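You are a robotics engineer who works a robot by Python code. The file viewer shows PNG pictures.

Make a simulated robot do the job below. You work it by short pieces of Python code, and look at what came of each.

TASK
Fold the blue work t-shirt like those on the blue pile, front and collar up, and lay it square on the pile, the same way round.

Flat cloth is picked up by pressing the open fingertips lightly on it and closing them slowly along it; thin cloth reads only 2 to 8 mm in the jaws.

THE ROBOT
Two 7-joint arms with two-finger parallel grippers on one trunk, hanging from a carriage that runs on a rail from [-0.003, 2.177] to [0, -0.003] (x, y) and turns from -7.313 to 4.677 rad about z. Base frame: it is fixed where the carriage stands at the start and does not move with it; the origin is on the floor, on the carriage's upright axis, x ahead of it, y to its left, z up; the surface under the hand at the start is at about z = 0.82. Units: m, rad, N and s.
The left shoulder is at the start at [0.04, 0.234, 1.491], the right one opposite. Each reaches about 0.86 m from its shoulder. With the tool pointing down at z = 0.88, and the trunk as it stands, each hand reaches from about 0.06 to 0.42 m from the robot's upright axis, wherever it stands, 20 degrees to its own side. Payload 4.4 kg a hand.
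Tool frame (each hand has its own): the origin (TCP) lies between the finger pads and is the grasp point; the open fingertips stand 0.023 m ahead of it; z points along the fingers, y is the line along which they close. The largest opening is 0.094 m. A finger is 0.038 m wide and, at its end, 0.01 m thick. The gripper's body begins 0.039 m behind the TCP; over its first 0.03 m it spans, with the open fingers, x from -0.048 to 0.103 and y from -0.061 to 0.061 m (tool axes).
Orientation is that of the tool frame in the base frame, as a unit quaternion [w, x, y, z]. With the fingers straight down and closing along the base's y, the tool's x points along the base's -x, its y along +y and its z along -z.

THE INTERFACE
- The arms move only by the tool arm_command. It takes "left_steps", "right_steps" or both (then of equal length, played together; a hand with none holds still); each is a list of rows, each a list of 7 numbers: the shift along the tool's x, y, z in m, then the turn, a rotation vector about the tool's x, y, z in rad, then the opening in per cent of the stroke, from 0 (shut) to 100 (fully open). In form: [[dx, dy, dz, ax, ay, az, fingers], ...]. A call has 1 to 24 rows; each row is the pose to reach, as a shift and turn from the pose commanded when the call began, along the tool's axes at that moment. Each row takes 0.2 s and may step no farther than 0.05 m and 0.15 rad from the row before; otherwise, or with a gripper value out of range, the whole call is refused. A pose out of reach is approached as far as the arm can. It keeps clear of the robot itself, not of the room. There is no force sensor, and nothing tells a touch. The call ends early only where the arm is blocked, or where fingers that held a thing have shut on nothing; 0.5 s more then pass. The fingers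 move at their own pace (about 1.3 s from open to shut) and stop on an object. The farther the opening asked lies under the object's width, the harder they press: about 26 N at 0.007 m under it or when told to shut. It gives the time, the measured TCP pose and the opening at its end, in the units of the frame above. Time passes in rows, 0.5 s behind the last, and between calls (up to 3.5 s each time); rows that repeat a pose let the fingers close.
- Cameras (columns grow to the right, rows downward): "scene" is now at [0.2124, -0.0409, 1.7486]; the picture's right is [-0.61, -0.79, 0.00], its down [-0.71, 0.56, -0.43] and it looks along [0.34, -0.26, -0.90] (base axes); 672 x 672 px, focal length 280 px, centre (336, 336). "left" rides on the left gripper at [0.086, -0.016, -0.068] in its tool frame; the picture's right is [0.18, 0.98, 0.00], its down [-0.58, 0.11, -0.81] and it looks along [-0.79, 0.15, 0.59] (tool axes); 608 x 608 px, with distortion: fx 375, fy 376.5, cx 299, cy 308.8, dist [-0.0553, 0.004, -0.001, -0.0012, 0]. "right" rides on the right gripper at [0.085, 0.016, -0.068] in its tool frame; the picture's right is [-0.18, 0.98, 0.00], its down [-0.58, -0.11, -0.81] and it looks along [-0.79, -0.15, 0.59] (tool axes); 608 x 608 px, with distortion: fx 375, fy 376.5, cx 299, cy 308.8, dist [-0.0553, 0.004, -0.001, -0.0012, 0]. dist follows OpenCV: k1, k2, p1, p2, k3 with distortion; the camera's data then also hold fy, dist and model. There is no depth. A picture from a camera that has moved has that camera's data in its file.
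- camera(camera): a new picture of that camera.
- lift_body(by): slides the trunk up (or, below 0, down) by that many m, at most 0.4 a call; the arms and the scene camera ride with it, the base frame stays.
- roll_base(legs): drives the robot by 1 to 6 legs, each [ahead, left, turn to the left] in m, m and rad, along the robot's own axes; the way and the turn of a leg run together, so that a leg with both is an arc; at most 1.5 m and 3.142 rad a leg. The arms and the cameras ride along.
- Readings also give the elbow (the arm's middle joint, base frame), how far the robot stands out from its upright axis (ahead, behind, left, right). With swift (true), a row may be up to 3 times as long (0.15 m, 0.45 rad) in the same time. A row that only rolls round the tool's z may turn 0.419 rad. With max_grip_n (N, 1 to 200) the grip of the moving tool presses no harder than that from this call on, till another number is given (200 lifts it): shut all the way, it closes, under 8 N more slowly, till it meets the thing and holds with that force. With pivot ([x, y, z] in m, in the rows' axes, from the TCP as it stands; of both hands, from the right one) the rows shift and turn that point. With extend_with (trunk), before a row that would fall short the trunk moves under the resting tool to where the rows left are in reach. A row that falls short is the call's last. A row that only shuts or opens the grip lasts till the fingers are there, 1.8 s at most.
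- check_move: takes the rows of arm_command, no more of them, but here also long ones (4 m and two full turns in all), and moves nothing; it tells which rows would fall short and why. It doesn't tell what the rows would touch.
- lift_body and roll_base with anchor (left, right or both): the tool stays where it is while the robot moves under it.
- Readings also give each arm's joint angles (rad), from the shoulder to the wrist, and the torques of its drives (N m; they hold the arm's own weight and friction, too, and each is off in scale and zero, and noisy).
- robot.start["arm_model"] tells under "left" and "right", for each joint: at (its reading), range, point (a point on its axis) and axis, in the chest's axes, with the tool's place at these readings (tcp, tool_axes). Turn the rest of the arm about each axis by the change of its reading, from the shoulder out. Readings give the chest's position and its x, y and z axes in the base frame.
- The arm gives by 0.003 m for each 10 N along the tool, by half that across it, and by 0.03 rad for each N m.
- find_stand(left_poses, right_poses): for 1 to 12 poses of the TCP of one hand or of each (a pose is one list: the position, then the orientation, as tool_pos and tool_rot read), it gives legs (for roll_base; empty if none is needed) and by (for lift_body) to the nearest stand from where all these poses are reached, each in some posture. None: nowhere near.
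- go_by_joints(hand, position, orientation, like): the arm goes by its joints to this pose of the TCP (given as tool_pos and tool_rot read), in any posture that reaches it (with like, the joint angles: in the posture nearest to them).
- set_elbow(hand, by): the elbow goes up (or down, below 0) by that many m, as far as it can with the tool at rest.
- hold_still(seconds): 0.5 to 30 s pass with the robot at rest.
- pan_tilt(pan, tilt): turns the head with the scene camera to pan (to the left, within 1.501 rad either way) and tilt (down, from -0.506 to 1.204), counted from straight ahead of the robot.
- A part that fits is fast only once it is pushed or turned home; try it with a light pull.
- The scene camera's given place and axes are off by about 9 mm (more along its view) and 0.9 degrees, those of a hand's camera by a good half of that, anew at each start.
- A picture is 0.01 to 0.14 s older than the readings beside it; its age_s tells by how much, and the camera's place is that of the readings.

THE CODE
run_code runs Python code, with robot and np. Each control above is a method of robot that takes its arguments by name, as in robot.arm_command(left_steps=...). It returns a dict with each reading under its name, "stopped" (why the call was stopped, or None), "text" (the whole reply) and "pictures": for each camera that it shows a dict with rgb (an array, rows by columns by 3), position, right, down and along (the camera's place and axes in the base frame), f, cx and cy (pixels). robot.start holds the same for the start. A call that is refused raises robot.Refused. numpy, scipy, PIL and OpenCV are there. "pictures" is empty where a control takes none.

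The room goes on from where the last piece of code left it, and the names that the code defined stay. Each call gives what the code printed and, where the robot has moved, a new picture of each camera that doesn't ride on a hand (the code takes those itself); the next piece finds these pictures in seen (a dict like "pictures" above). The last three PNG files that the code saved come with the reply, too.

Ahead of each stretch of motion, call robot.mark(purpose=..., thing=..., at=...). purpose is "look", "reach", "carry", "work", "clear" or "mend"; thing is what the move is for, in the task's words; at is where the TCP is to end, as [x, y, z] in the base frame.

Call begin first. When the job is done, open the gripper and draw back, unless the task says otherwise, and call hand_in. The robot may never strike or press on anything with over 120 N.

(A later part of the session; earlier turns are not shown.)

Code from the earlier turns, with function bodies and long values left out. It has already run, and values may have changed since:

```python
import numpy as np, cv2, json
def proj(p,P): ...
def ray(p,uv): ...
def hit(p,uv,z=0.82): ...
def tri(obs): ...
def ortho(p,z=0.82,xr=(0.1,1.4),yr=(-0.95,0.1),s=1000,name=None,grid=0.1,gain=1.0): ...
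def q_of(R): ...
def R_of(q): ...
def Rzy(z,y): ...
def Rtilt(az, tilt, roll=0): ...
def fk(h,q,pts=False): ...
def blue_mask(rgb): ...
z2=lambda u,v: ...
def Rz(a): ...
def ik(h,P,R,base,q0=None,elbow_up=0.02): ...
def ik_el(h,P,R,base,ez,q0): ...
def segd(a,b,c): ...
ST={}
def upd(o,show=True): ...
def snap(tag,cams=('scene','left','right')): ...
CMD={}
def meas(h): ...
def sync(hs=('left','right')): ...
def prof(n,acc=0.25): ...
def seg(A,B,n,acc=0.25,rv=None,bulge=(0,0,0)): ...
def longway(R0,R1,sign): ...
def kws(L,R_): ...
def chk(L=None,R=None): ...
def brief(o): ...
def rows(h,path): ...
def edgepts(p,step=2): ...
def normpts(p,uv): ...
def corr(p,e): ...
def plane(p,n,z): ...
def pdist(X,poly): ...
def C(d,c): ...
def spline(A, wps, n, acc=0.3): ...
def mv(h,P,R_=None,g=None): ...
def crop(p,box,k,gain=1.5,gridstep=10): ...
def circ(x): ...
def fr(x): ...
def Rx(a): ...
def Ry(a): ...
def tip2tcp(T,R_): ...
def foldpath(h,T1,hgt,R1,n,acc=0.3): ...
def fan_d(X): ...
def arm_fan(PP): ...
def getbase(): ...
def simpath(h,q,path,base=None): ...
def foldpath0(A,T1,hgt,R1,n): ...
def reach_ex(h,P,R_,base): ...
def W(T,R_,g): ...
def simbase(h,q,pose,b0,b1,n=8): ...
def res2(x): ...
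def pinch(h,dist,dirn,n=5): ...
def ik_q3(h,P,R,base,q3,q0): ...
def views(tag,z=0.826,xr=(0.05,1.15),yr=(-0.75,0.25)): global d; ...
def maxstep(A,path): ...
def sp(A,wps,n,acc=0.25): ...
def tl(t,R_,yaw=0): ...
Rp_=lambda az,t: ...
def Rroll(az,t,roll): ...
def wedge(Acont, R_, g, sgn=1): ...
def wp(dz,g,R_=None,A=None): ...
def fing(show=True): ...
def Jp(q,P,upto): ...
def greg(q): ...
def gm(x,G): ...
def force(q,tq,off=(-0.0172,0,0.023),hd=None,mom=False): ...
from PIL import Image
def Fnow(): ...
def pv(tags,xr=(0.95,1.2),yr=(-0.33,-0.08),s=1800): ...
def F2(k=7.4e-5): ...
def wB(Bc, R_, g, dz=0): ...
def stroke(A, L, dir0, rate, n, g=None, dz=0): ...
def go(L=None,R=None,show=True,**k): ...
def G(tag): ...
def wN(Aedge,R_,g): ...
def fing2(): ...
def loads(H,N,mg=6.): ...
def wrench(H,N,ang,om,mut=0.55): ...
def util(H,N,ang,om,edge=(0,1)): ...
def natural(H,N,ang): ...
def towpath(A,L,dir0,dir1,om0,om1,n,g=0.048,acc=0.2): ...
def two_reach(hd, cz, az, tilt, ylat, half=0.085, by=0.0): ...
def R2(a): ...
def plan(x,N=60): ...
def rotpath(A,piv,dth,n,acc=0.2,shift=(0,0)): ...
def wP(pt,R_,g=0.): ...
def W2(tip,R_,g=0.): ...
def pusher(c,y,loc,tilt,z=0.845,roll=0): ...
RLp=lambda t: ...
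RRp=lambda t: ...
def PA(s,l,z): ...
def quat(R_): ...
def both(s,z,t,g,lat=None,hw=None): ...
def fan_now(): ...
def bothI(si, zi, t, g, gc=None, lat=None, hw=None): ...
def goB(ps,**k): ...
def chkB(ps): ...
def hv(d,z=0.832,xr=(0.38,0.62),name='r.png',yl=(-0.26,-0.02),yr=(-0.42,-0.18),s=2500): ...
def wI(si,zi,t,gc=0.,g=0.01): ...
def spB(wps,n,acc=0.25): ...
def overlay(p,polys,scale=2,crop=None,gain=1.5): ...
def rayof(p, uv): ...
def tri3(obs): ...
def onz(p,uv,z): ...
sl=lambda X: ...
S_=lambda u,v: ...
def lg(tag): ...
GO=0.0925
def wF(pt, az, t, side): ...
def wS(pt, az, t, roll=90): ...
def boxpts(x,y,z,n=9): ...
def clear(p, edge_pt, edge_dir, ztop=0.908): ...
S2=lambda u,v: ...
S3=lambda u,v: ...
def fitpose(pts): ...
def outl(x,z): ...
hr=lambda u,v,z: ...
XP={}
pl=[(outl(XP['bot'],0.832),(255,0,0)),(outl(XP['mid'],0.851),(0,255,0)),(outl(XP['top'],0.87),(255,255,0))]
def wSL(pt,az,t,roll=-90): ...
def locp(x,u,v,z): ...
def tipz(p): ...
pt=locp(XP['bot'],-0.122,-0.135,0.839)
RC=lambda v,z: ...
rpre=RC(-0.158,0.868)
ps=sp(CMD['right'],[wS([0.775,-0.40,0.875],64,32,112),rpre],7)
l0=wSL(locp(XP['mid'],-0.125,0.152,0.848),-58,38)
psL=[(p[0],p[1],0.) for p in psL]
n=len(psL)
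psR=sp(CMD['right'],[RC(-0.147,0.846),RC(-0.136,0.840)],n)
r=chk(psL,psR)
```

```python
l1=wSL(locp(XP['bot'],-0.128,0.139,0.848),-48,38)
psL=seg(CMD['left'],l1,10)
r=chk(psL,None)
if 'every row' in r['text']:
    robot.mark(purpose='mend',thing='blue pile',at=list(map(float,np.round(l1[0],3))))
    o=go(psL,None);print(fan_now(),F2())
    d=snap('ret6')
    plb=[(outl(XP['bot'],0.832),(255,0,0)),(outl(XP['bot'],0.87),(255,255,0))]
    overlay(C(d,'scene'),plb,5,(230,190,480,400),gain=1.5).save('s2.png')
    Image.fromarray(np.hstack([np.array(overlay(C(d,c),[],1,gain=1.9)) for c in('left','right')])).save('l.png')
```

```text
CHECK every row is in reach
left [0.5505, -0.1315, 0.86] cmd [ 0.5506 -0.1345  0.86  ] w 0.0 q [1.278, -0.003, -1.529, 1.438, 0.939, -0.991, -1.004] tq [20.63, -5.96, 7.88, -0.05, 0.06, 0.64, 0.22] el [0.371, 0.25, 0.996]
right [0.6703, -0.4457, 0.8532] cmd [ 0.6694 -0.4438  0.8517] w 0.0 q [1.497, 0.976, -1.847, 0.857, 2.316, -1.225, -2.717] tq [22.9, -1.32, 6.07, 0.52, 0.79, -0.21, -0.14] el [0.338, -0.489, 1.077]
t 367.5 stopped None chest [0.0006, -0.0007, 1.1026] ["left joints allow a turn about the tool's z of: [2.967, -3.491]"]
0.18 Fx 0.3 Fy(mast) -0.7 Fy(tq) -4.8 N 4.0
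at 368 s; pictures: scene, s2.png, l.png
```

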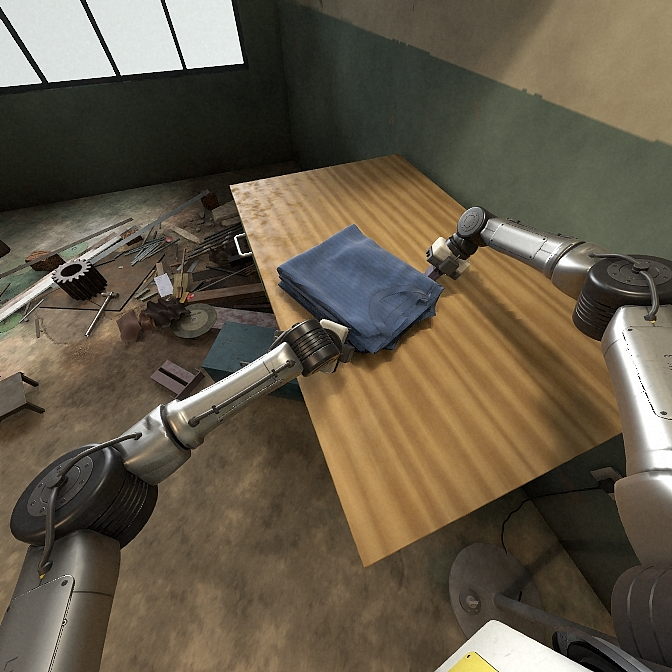

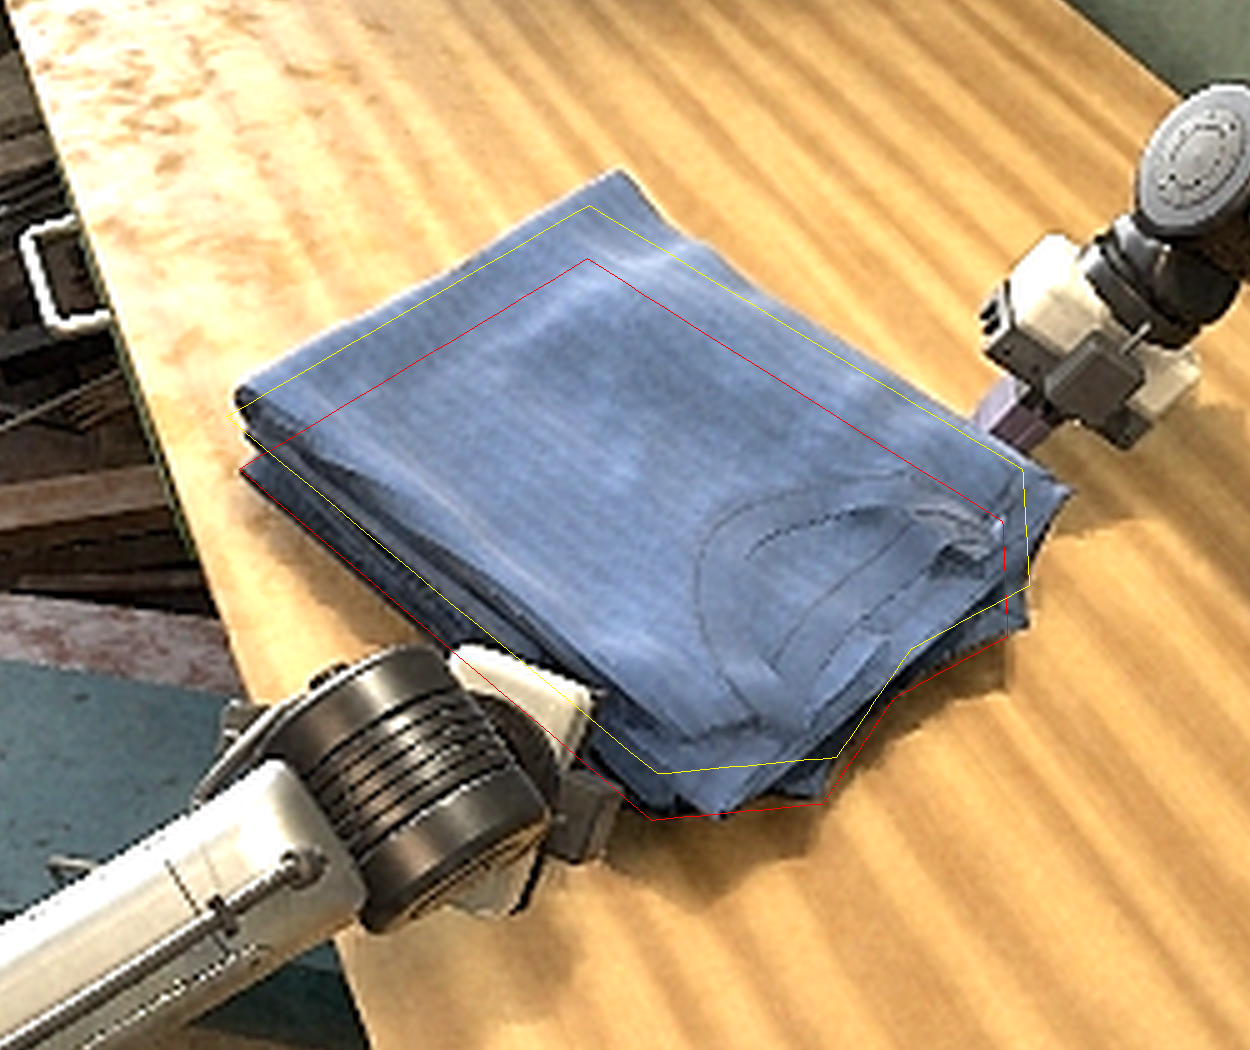

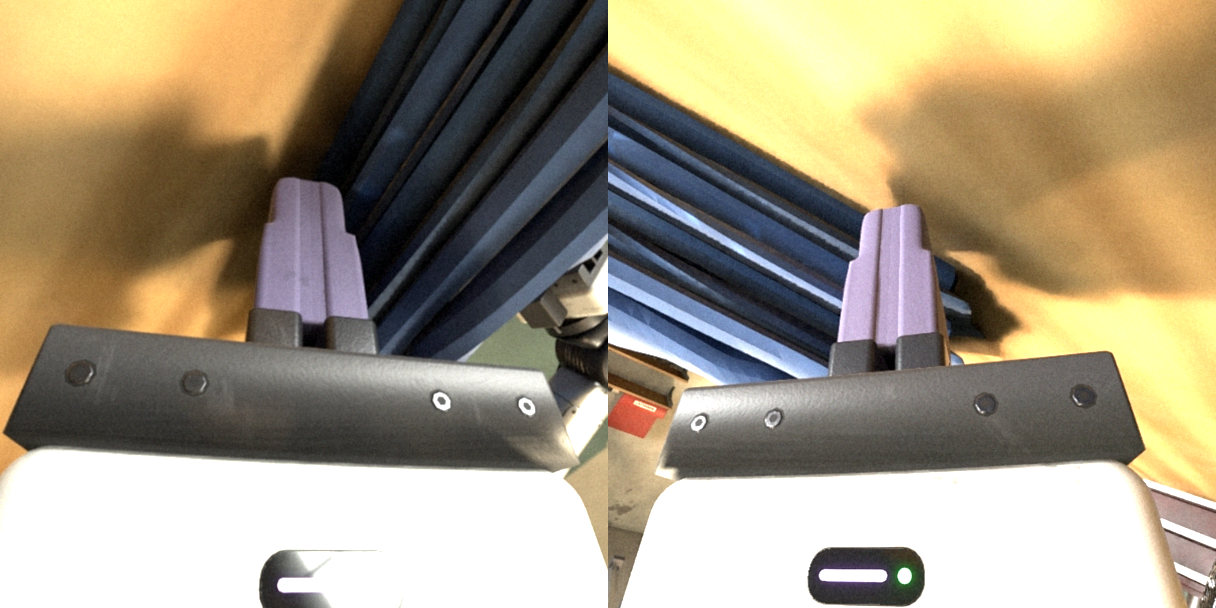

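```python
def simpush(x,cpt,path,rho2=0.011):
    x=np.array(x,float);c=np.array(cpt[:2],float)
    for p in path:
        for k in range(10):
            vp=(np.array(p[:2])-c)/(10-k);r_=c-x[:2];w=(r_[0]*vp[1]-r_[1]*vp[0])/(rho2+r_@r_)
            x[:2]+=vp-w*np.array([-r_[1],r_[0]]);x[2]+=w;c=c+vp
    return x
c0=locp(XP['bot'],-0.128,0.139,0.848)
c1=c0+[0.017,-0.042,-0.003];c2=c0+[0.038,-0.080,-0.005]
print(simpush(XP['bot'],c0,[c1,c2]))
psR=sp(CMD['right'],[RC(-0.160,0.875),wS([0.665,-0.43,0.98],55,32,108)],8)
psL=[CMD['left']]*3+sp(CMD['left'],[wSL(c1,-43,40),wSL(c2,-38,42)],8)
psR=psR+[psR[-1]]*(len(psL)-len(psR))
print(tipz(psL[-1]))
q,e1,e2,PP=ik_el('right',psR[-1][0],psR[-1][1],getbase(),1.1,ST['right_joint angles']);print(arm_fan(PP),np.round(q,2))
r=chk(psL,psR)
if 'every row' in r['text'] and arm_fan(PP)>0.1:
    robot.mark(purpose='mend',thing='blue pile',at=list(map(float,np.round(psL[-1][0],3))))
    o=go(psL,psR);print(fan_now(),F2())
    d=snap('ret7')
    xs=simpush(XP['bot'],c0,[c1,c2]);plb=[(outl(xs,0.832),(255,0,0)),(outl(xs,0.87),(255,255,0))]
    overlay(C(d,'scene'),plb,5,(230,190,480,400),gain=1.5).save('s2.png')
    Image.fromarray(np.hstack([np.array(overlay(C(d,c),plb,1,gain=1.6)) for c in('left','right')])).save('l.png')
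```

```text
[ 0.775291   -0.2782495   0.64258317]
[0.8296 0.843  0.8296 0.843 ]
0.15204133608507306 [ 1.53  1.16 -1.43  1.14  1.94 -1.3  -2.15]
CHECK every row is in reach
left [0.5811, -0.2113, 0.8531] cmd [ 0.5829 -0.2146  0.8534] w 0.0 q [1.257, -0.267, -1.532, 1.089, 0.789, -0.946, -0.853] tq [21.43, -4.02, 7.47, 0.13, -0.46, 0.29, 0.33] el [0.36, 0.151, 0.995]
right [0.663, -0.4587, 0.9906] cmd [ 0.6628 -0.4593  0.9914] w 0.0 q [1.799, 1.148, -1.861, 1.141, 2.138, -1.185, -2.21] tq [21.79, -3.73, 8.38, -1.4, 0.38, 0.47, -0.12] el [0.287, -0.532, 1.136]
t 370.2 stopped None chest [-0.0002, -0.0002, 1.1032] ["left joints allow a turn about the tool's z of: [2.443, -2.269]", "right joints allow a turn about the tool's z of: [5.411, -0.698]"]
0.156 Fx -5.3 Fy(mast) 2.5 Fy(tq) 0.5 N 1.7
at 370 s; pictures: scene, s2.png, l.png
```

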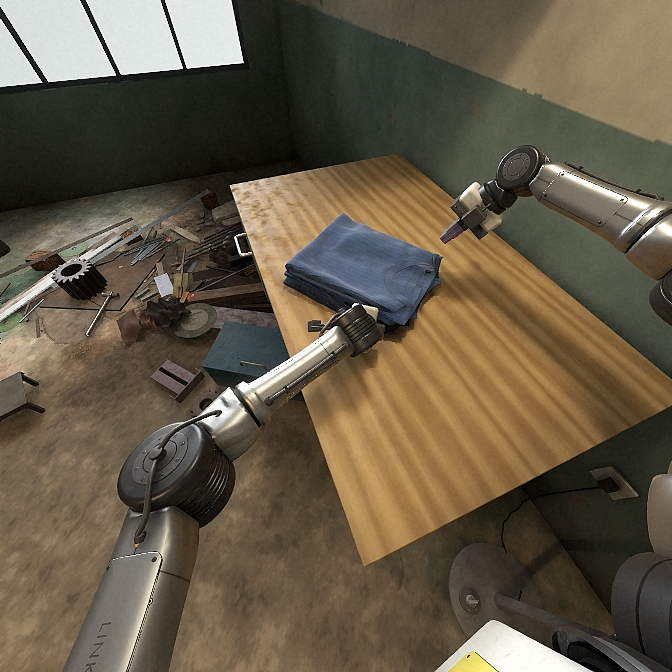

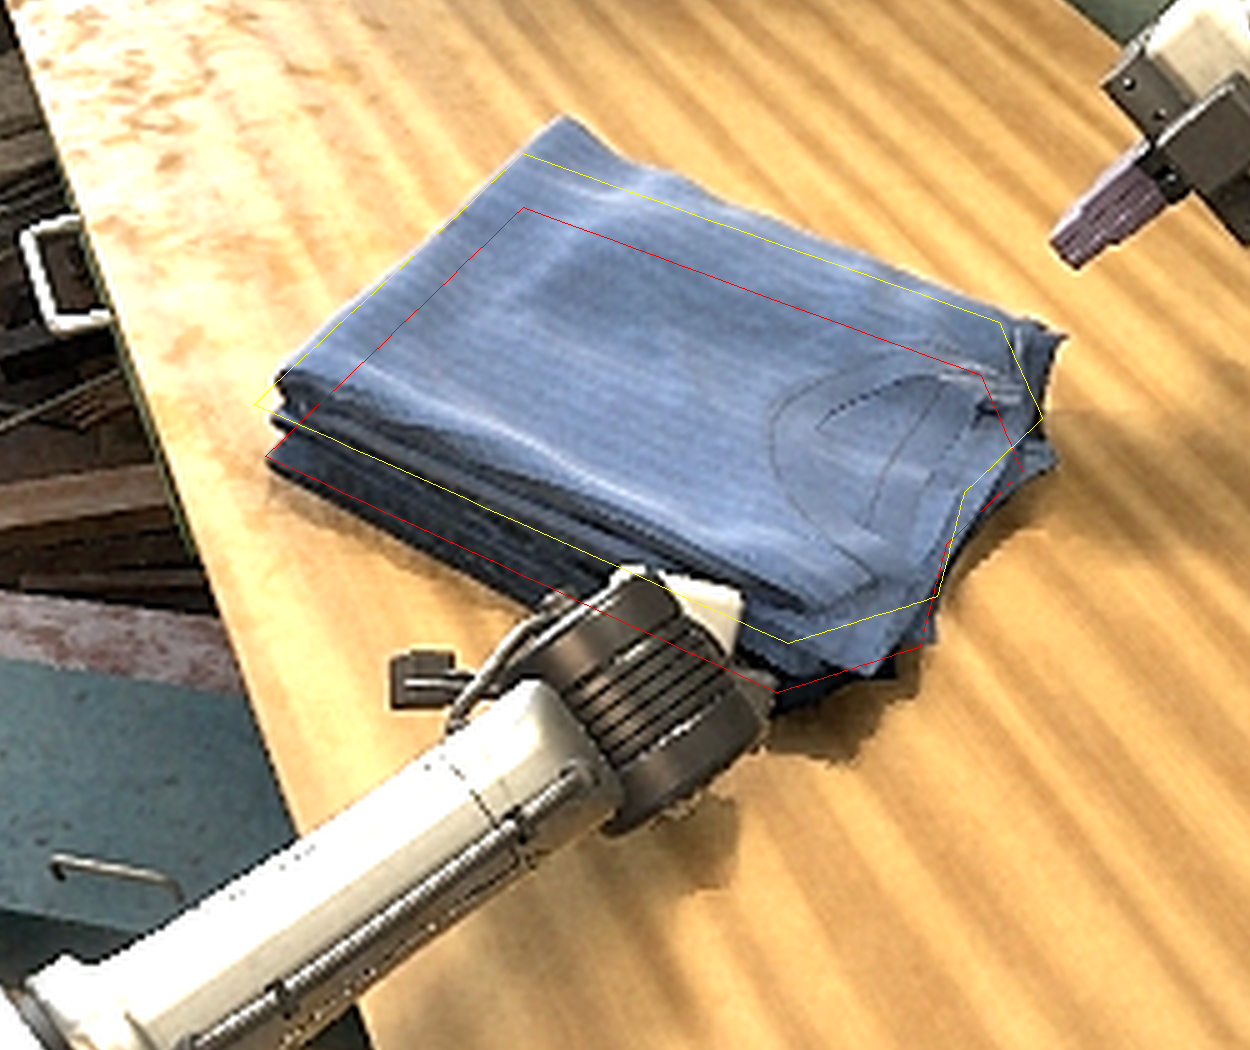

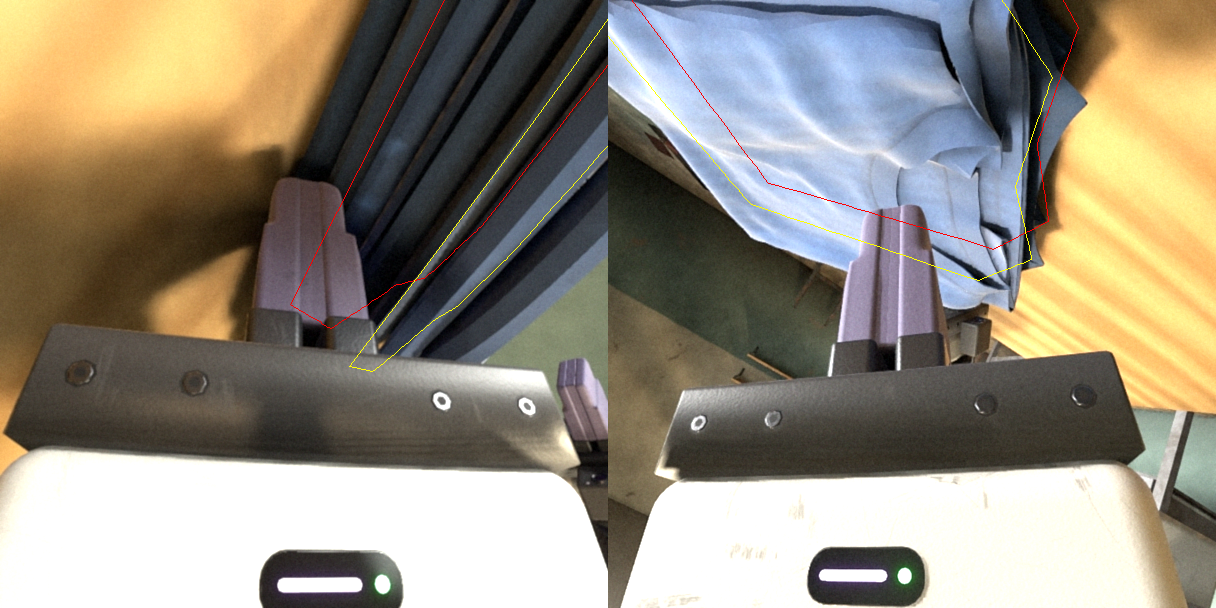

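```python
overlay(C(d,'right'),[],3,(130,0,560,330),gain=1.35).save('r.png')
overlay(C(d,'scene'),[],8,(360,235,455,335),gain=1.7).save('s2.png')
ortho(C(d,'right'),z=0.895,xr=(0.52,0.85),yr=(-0.52,-0.19),s=3000,name='l.png',gain=1.4,grid=0.05)
```

```text
at 370 s; pictures: r.png, s2.png, l.png
```

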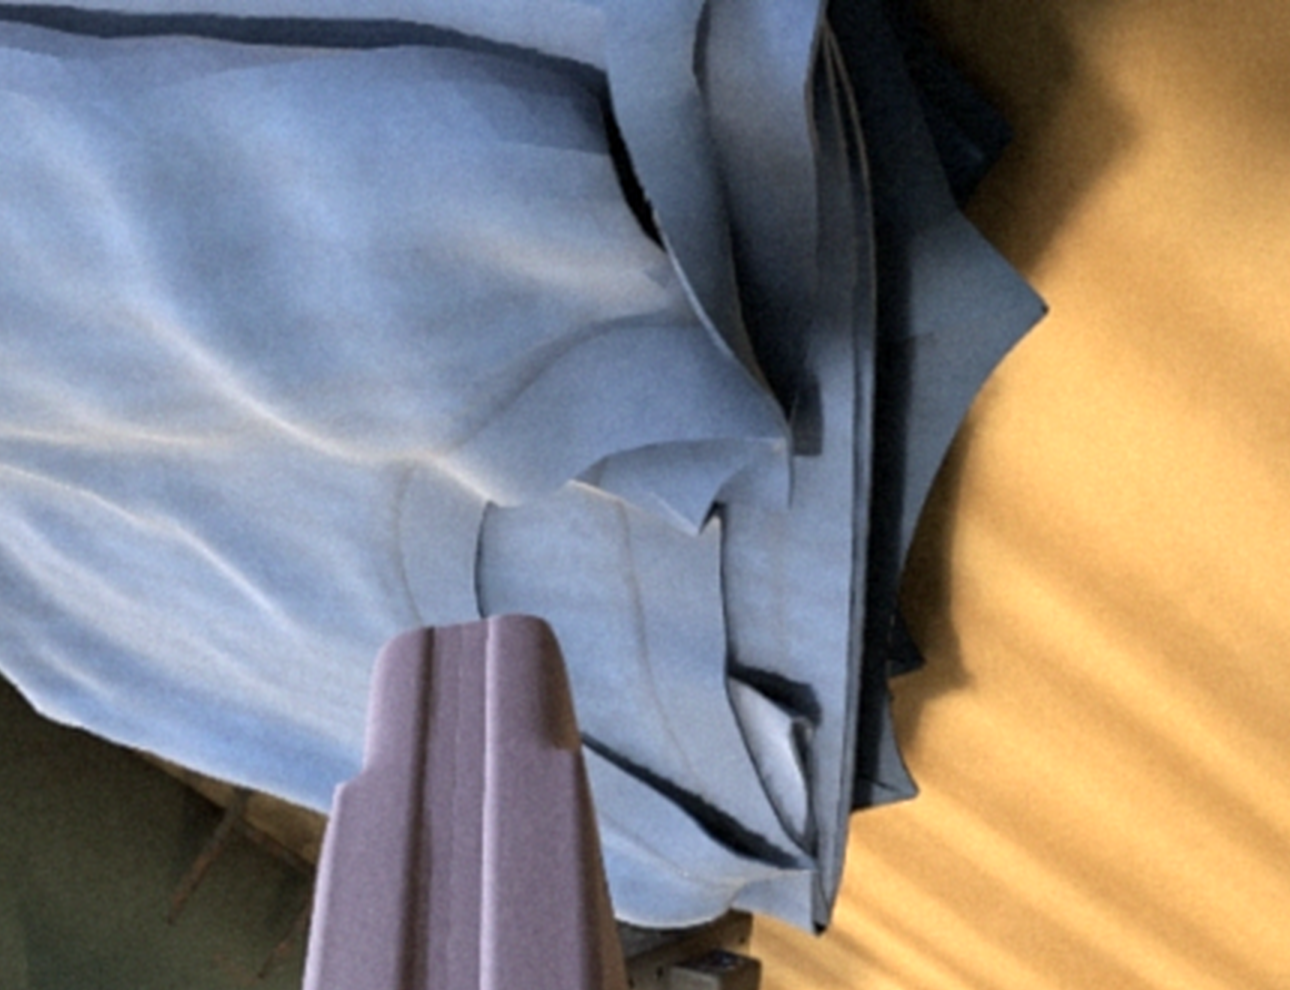

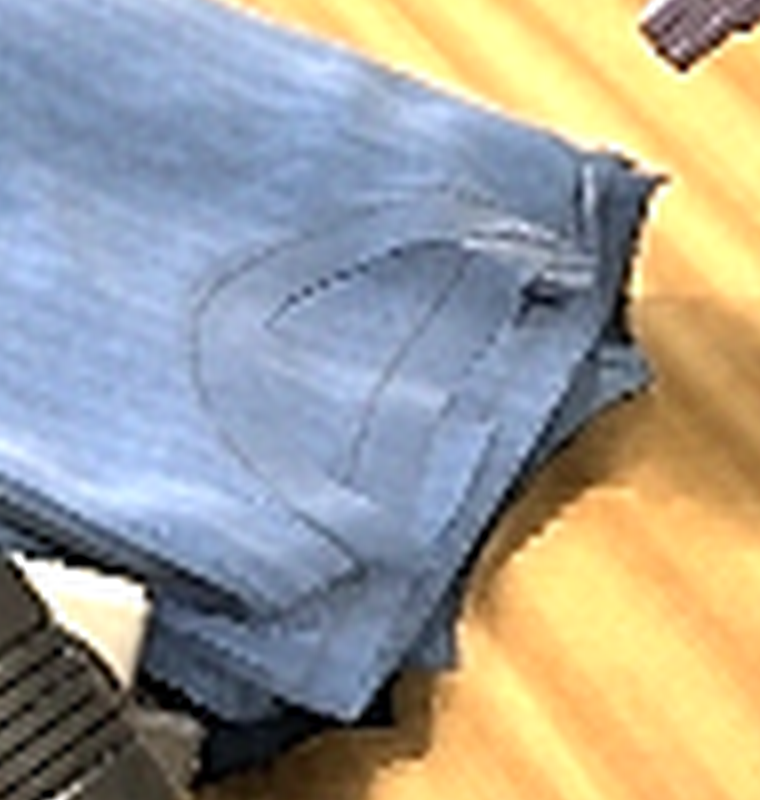

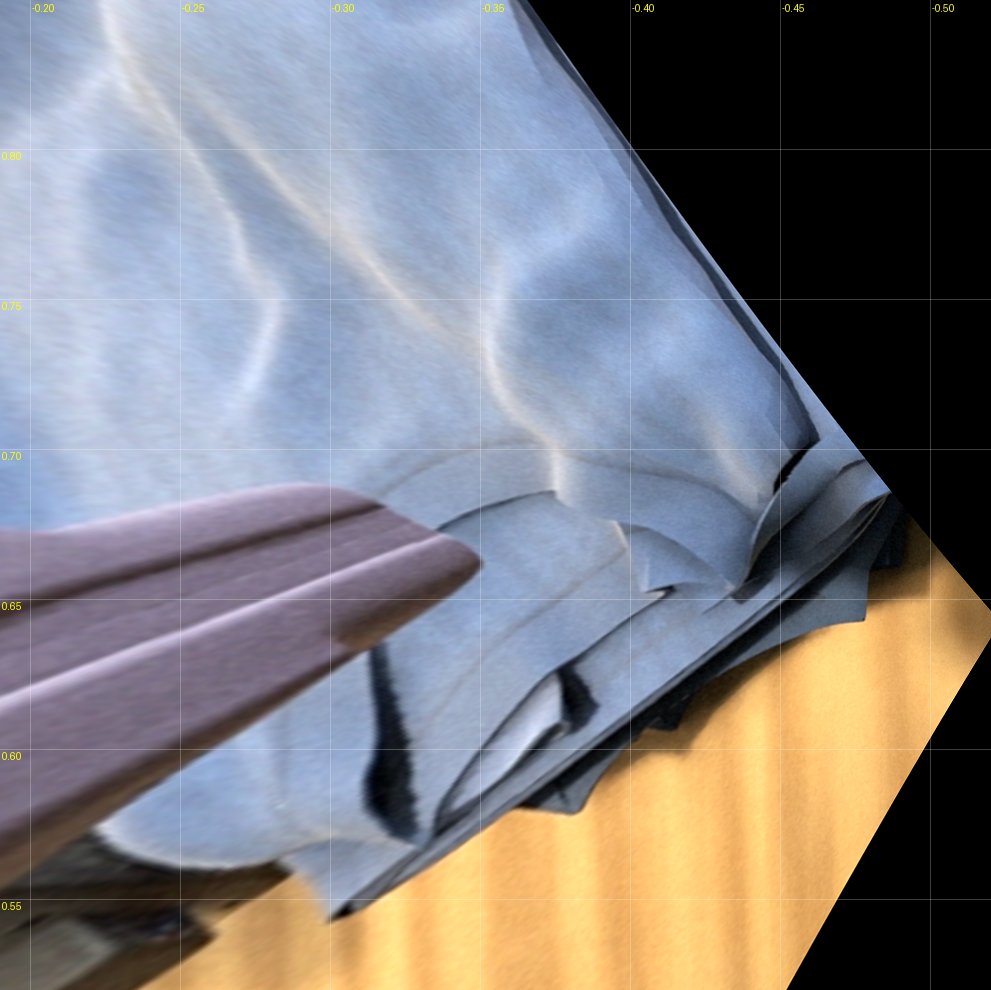

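```python
X0=np.array([1.169,-0.313,np.radians(87)])
pl0=[(outl(X0,0.822),(255,0,0)),(outl(X0,0.874),(255,255,0))]
ims=[]
for t,c in(('start','scene'),('out5','scene'),('low5','scene'),('low5','right')):
    p=C(G(t),c);uv=proj(p,np.array([[1.15,-0.33,0.86]]))[0];w=70 if c=='scene' else 280
    box=(int(uv[0]-w),int(uv[1]-w*0.7),int(uv[0]+w),int(uv[1]+w*0.7))
    ims.append(np.array(overlay(p,pl0,6 if c=='scene' else 2,box,gain=1.8).resize((840,588))))
Image.fromarray(np.vstack([np.hstack(ims[:2]),np.hstack(ims[2:])])).save('s2.png')
```

```text
at 370 s; pictures: s2.png
```

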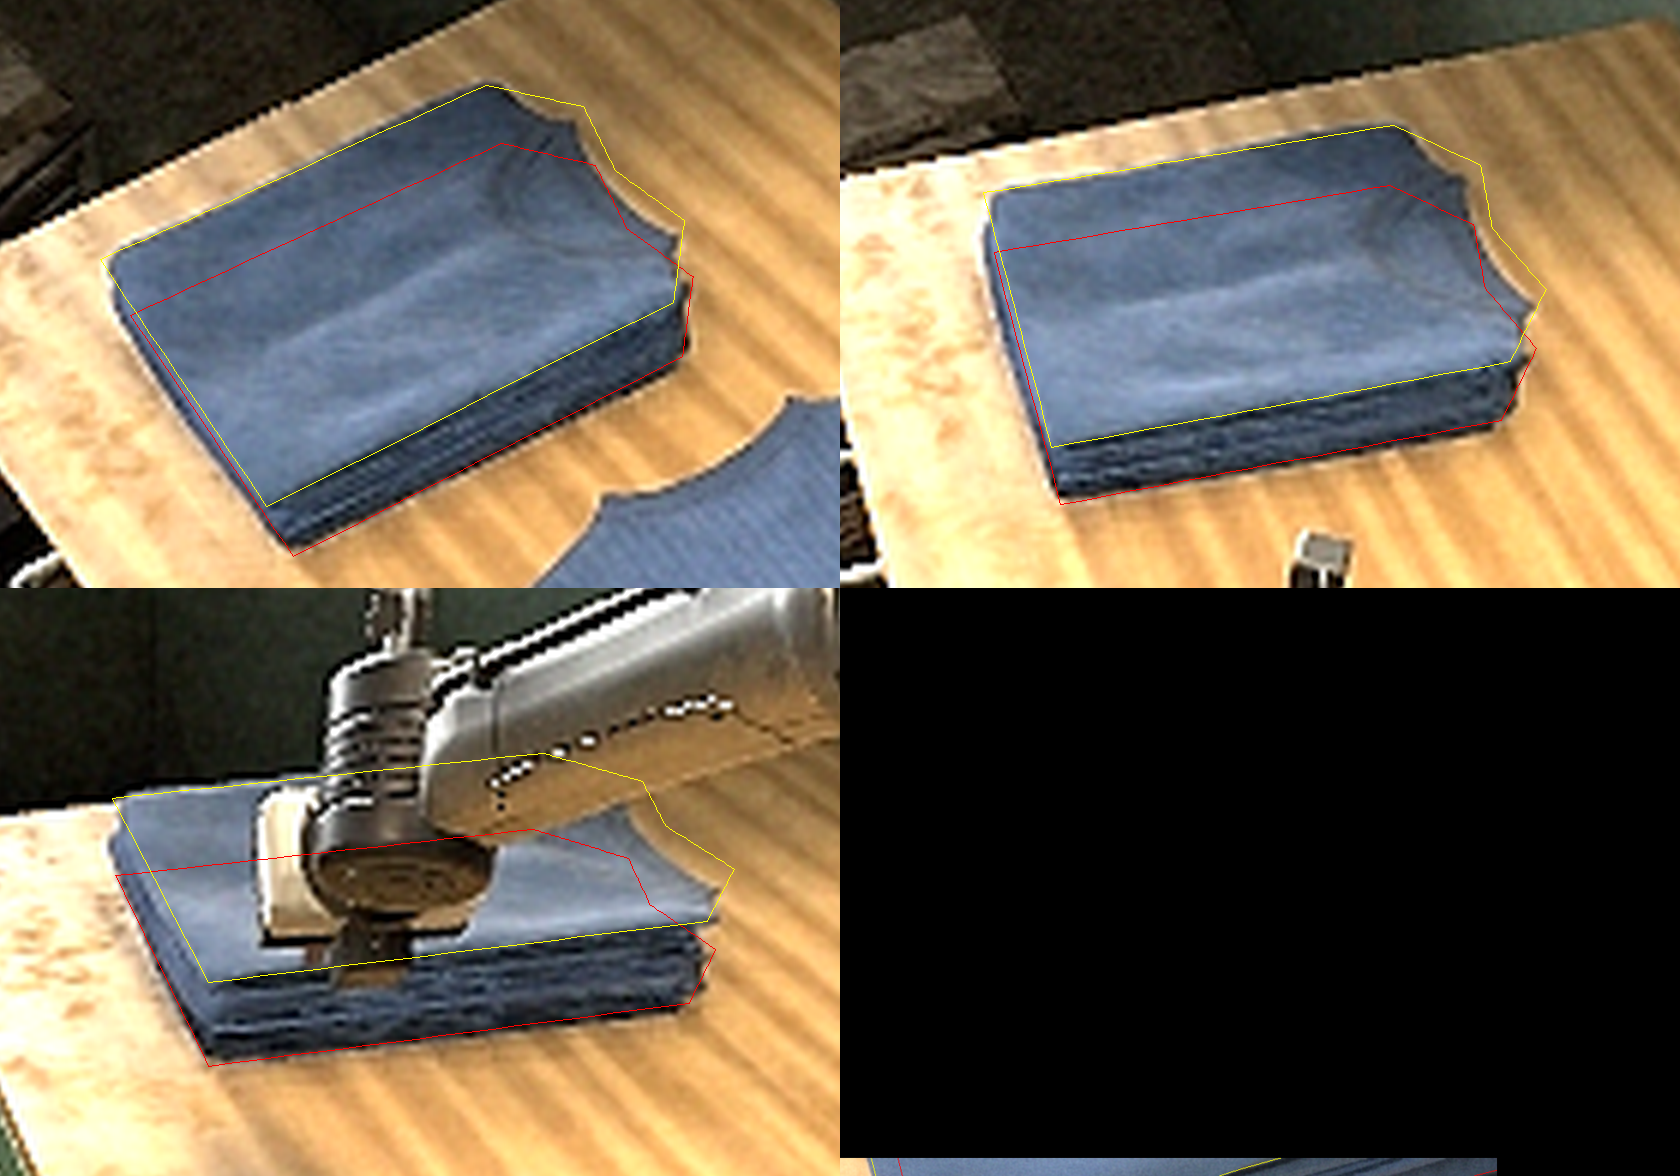

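```python
c7=C(G('ret7'),'scene');S7=lambda u,v:(u/5+230-0.5,v/5+190-0.5)
print('fL',onz(c7,S7(266,462),0.83),'sL',onz(c7,S7(778,712),0.826),'nL',onz(c7,S7(893,677),0.826))
xb=np.array([0.770,-0.280,np.radians(36.0)])
def simC(x,cpt,path,rho2=0.011,uc=-0.015):
    y=np.array(x,float);y[:2]+=R2(y[2])@[uc,0];y=simpush(y,cpt,path,rho2);y[:2]-=R2(y[2])@[uc,0];return y
def arcplan(x,u,bias,th_end,n=40,ds=0.01):
    x=np.array(x,float);c=locp(x,u,0.139,0)[:2];cs=[c.copy()];xs=[x.copy()]
    while x[2]<th_end and len(cs)<80:
        a=x[2]-np.pi/2-np.radians(bias);c2=c+ds*np.array([np.cos(a),np.sin(a)]);x=simC(x,c,[c2]);c=c2;cs.append(c.copy());xs.append(x.copy())
    return np.array(cs),np.array(xs)
for u,b in((-0.108,0),(-0.108,5),(-0.10,5),(-0.115,0)):
    cs,xs=arcplan(xb,u,b,np.radians(87));print(u,b,len(cs),np.round(cs[0],3),np.round(cs[len(cs)//2],3),np.round(cs[-1],3),np.round(xs[-1][:2],3))
cs,xs=arcplan(xb,-0.108,2,np.radians(87))
def wE(c,az,t,side=1,zl=0.8245):
    # open jaws, roll 0; the leading (upper) back corner of the right fingertip over c, the tips' lowest corner at zl
    R_=Rp_(az,t);z=zl+0.038*np.sin(np.radians(t))
    return (np.r_[c[:2],z]-R_@np.array([0.019,side*(GO/2+0.008),0.023]),R_,100.)
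q=np.array([1.7,0.4,-2.0,1.8,0.9,-1.3,-0.8])
for i,az,t in((0,-25,42),(10,-18,46),(20,-10,52),(30,-3,58),(len(cs)-1,-3,62)):
    p=wE(cs[i],az,t)
    for ez in(1.05,1.15):
        q_,e1,e2,PP=ik_el('right',p[0],p[1],getbase(),ez,q);print(i,np.round(cs[i],3),round(np.degrees(xs[i][2])),'ex %.3f'%reach_ex('right',p[0],p[1],getbase()),np.round(q_,2),'%.3f fan %.3f'%(e1,arm_fan(PP)))
    q=q_
```

```text
fL [ 0.81741707 -0.07610871  0.83      ] sL [ 0.56188505 -0.26222113  0.826     ] nL [ 0.56004935 -0.32488866  0.826     ]
-0.108 0 38 [ 0.601 -0.231] [ 0.742 -0.356] [ 0.914 -0.404] [ 1.058 -0.303]
-0.108 5 34 [ 0.601 -0.231] [ 0.717 -0.353] [ 0.865 -0.409] [ 1.009 -0.307]
-0.1 5 36 [ 0.607 -0.226] [ 0.731 -0.355] [ 0.889 -0.413] [ 1.031 -0.316]
-0.115 0 37 [ 0.595 -0.235] [ 0.728 -0.354] [ 0.9   -0.402] [ 1.043 -0.292]
0 [ 0.601 -0.231] 36 ex 0.461 [ 1.41  0.75 -1.73  1.9   0.65 -1.52 -1.3 ] 0.000 fan 0.198
0 [ 0.601 -0.231] 36 ex 0.461 [ 1.78  0.62 -2.24  1.9   0.82 -1.29 -1.03] 0.000 fan 0.198
10 [ 0.666 -0.307] 51 ex 0.494 [ 1.38  0.89 -1.7   1.77  0.56 -1.24 -1.55] 0.000 fan 0.191
10 [ 0.666 -0.307] 51 ex 0.494 [ 1.81  0.75 -2.32  1.77  0.68 -1.03 -1.22] 0.000 fan 0.198
20 [ 0.748 -0.364] 65 ex 0.556 [ 1.38  0.91 -1.7   1.5   0.52 -0.88 -1.74] 0.000 fan 0.189
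20 [ 0.748 -0.364] 65 ex 0.556 [ 1.81  0.74 -2.45  1.5   0.56 -0.68 -1.27] 0.000 fan 0.198
30 [ 0.841 -0.398] 80 ex 0.639 [ 1.41  0.76 -1.81  1.04  0.63 -0.45 -1.92] 0.000 fan 0.198
30 [ 0.841 -0.398] 80 ex 0.639 [ 1.7   0.61 -2.52  1.04  0.43 -0.29 -1.18] 0.000 fan 0.198
35 [ 0.891 -0.406] 87 ex 0.685 [ 1.46  0.54 -2.14  0.63  0.86 -0.18 -1.88] 0.000 fan 0.198
35 [ 0.891 -0.406] 87 ex 0.685 [ 1.55  0.47 -2.52  0.63  0.54 -0.1  -1.22] 0.000 fan 0.198
at 370 s; pictures: none, as the robot has not moved
```

```python
nrm=np.array([np.cos(np.radians(-54)),np.sin(np.radians(-54))])
r0=wE(cs[0]-0.016*nrm,-25,42)
rUp=(r0[0]+[-0.005,0.0,0.085],Rp_(-22,40),100.)
rMid=(np.array([0.615,-0.32,1.01]),Rroll(14,35,50),80.)
psR=sp(CMD['right'],[rMid,rUp,r0],14)
lA=wSL(c2+[-0.03,0.035,0.012],-38,41);lA=(lA[0],lA[1],0.)
lB=(np.array([0.47,0.0,0.95]),Rroll(-22,28,-90),60.);lC=(np.array([0.38,0.17,1.0]),Rroll(-8,15,-90),100.)
psL=sp(CMD['left'],[lA,lB,lC],12)
n=max(len(psL),len(psR));psL+=[psL[-1]]*(n-len(psL));psR=[CMD['right']]*(n-len(psR))+psR
print(n,[round(float(np.linalg.norm(a[0]-b[0])),2) for a,b in zip(psL,psR)])
# least height of the right fingertips while over the pile
for p in psR:
    tp=np.array([p[0]+p[1]@[x,y,0.023] for x in(-0.019,0.019) for y in(-0.057,0.057)]);l=(tp[:,:2]-xb[:2])@R2(xb[2])
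    ins=(np.abs(l[:,1])<0.142)&(l[:,0]>-0.235)&(l[:,0]<0.17)
    print(round(tp[ins,2].min(),3) if ins.any() else '-',end=' ')
r=chk(psL,psR)
```

```text
16 [0.29, 0.3, 0.31, 0.32, 0.33, 0.34, 0.35, 0.35, 0.35, 0.36, 0.36, 0.38, 0.4, 0.4, 0.41, 0.41]
0.942 0.946 0.952 0.956 0.958 0.959 0.959 0.957 0.951 0.962 - - - - - - CHECK every row is in reach
at 370 s; pictures: scene
```

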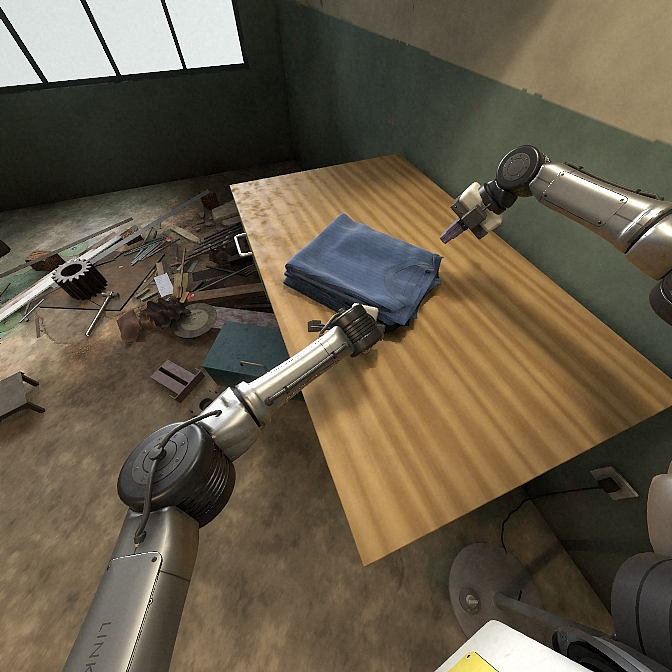

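```python
robot.mark(purpose='mend',thing='blue pile',at=list(map(float,np.round(r0[0],3))))
o=go(psL,psR);print(fan_now(),F2())
d=snap('ret8',('scene','right'))
plb=[(outl(xb,0.826),(255,0,0))]
overlay(C(d,'scene'),plb,5,(230,190,480,400),gain=1.5).save('s2.png')
overlay(C(d,'right'),plb,2,gain=1.7).save('r.png')
```

```text
left [0.3797, 0.1707, 0.9997] cmd [0.38 0.17 1.  ] w 0.0928 q [1.442, 0.688, -1.239, 2.328, 1.408, -1.763, -0.258] tq [17.7, -0.4, 6.42, -3.11, -0.15, -0.23, 0.25] el [0.288, 0.489, 1.073]
right [0.5882, -0.1561, 0.8547] cmd [ 0.5877 -0.1564  0.8543] w 0.0938 q [1.749, 0.611, -2.187, 1.918, 0.813, -1.34, -1.03] tq [26.73, -0.59, 7.55, -0.65, -0.79, -0.49, -0.08] el [0.41, -0.381, 1.141]
t 374.5 stopped None chest [0.0001, -0.0004, 1.1021] ["left joints allow a turn about the tool's z of: [2.793, -3.316]", "right joints allow a turn about the tool's z of: [5.76, -2.094]"]
0.198 Fx -2.5 Fy(mast) 0.2 Fy(tq) 0.2 N 1.7
at 374 s; pictures: scene, s2.png, r.png
```

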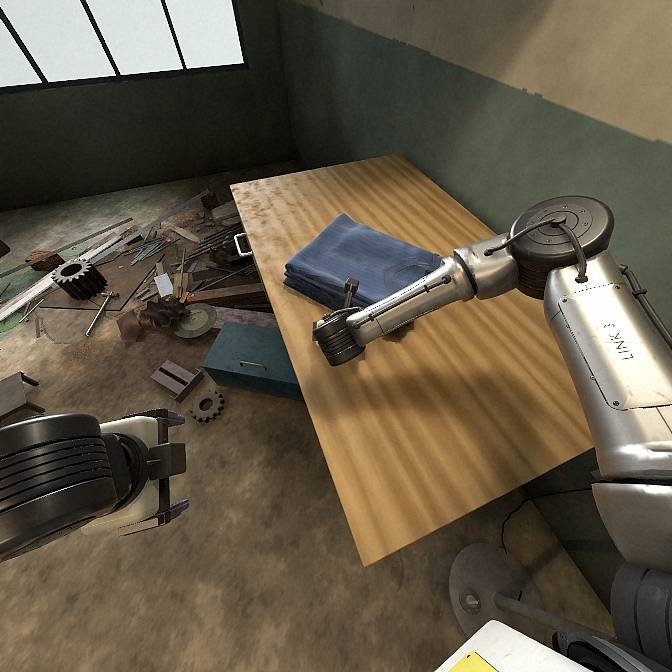

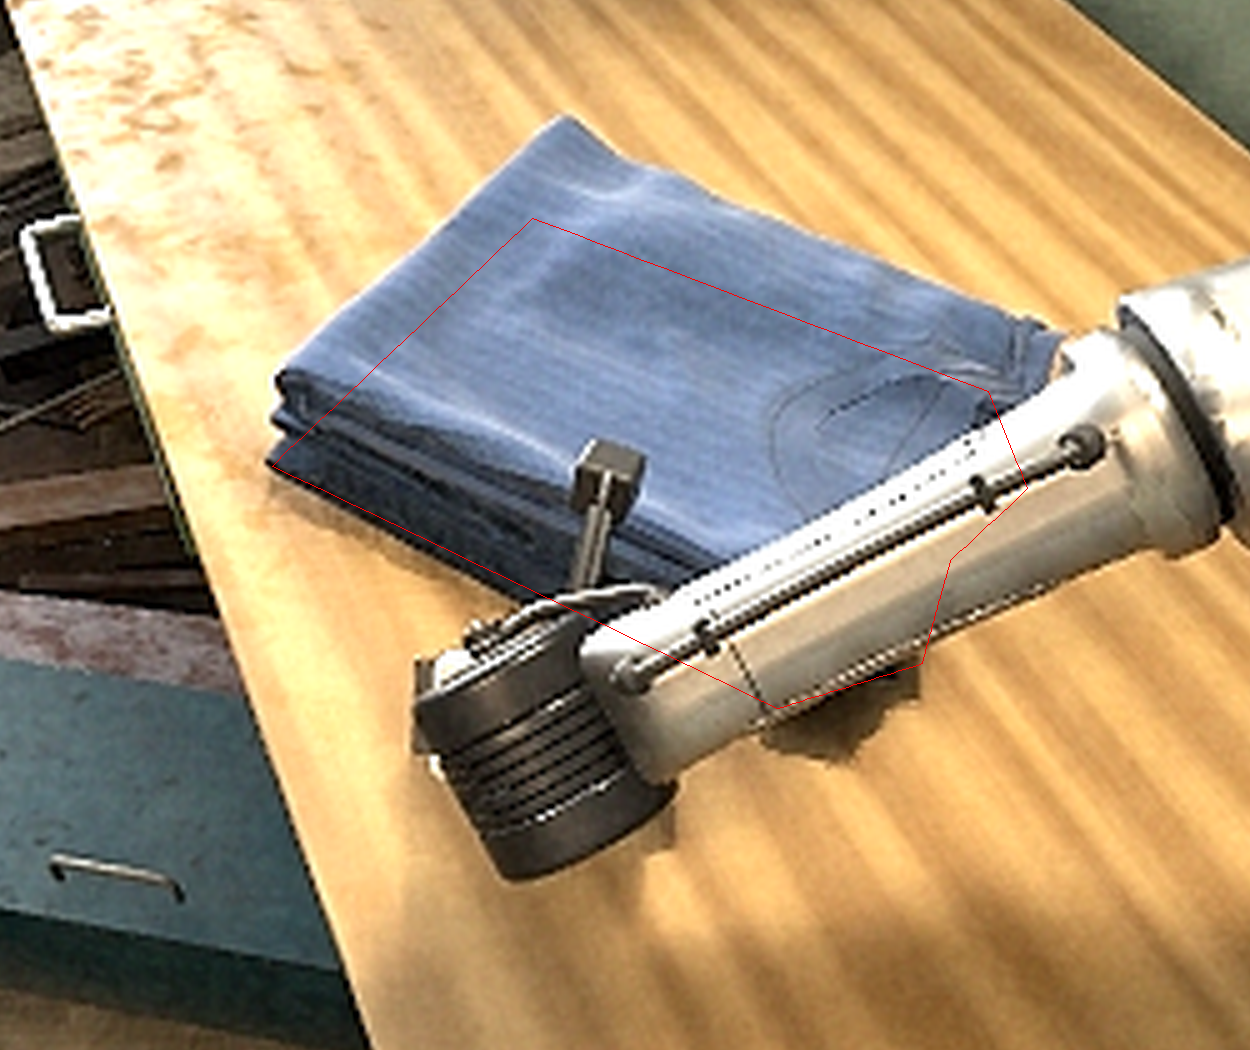

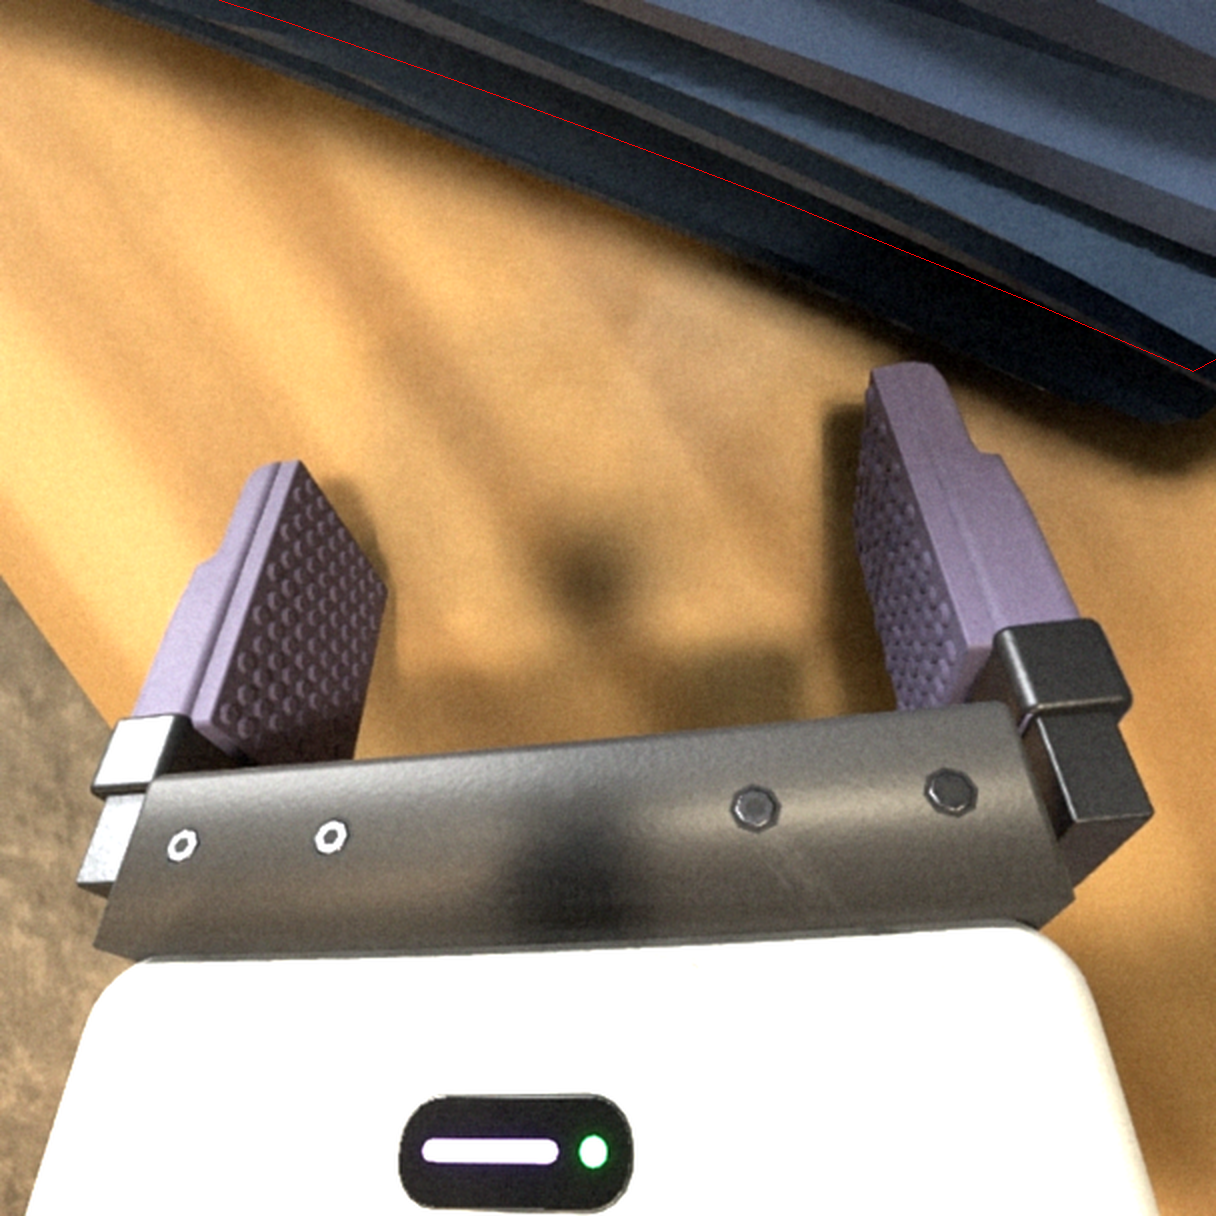

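```python
AZ=lambda i:np.interp(i,[0,10,20,30],[-25,-18,-10,-3]);TL=lambda i:np.interp(i,[0,10,20,30,36],[42,48,54,58,62])
ps=sp(CMD['right'],[wE(cs[i],AZ(i),TL(i)) for i in(1,5,10,15,19)],14)
r=chk(None,ps)
if 'every row' in r['text']:
    robot.mark(purpose='mend',thing='blue pile',at=list(map(float,np.round(ps[-1][0],3))))
    o=go(None,ps);print(fan_now(),F2())
    d=snap('ret9',('scene','right'))
    print(xs[19],np.degrees(xs[19][2]))
    plb=[(outl(xs[19],0.826),(255,0,0)),(outl(X0,0.822),(0,255,0))]
    overlay(C(d,'scene'),plb,5,(230,150,480,360),gain=1.5).save('s2.png')
    overlay(C(d,'right'),plb,2,gain=1.7).save('r.png')
```

```text
CHECK every row is in reach
left [0.3794, 0.1711, 0.9996] cmd [0.38 0.17 1.  ] w 0.0928 q [1.44, 0.688, -1.239, 2.328, 1.405, -1.761, -0.258] tq [17.59, -0.35, 6.77, -2.62, -0.17, -0.25, 0.22] el [0.288, 0.489, 1.073]
right [0.7178, -0.2992, 0.857] cmd [ 0.7198 -0.3001  0.8535] w 0.0934 q [1.655, 0.846, -2.136, 1.552, 0.517, -0.845, -1.452] tq [20.93, -0.42, 5.77, -4.81, -0.53, 0.36, 0.19] el [0.368, -0.455, 1.109]
t 377.6 stopped None chest [-0.0001, -0.0002, 1.103] ["right joints allow a turn about the tool's z of: [6.283, -1.92]"]
0.198 Fx -10.4 Fy(mast) 5.3 Fy(tq) 1.0 N 13.3
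[ 0.91138879 -0.32362479  1.11254847] 63.74433182937401
at 378 s; pictures: scene, s2.png, r.png
```

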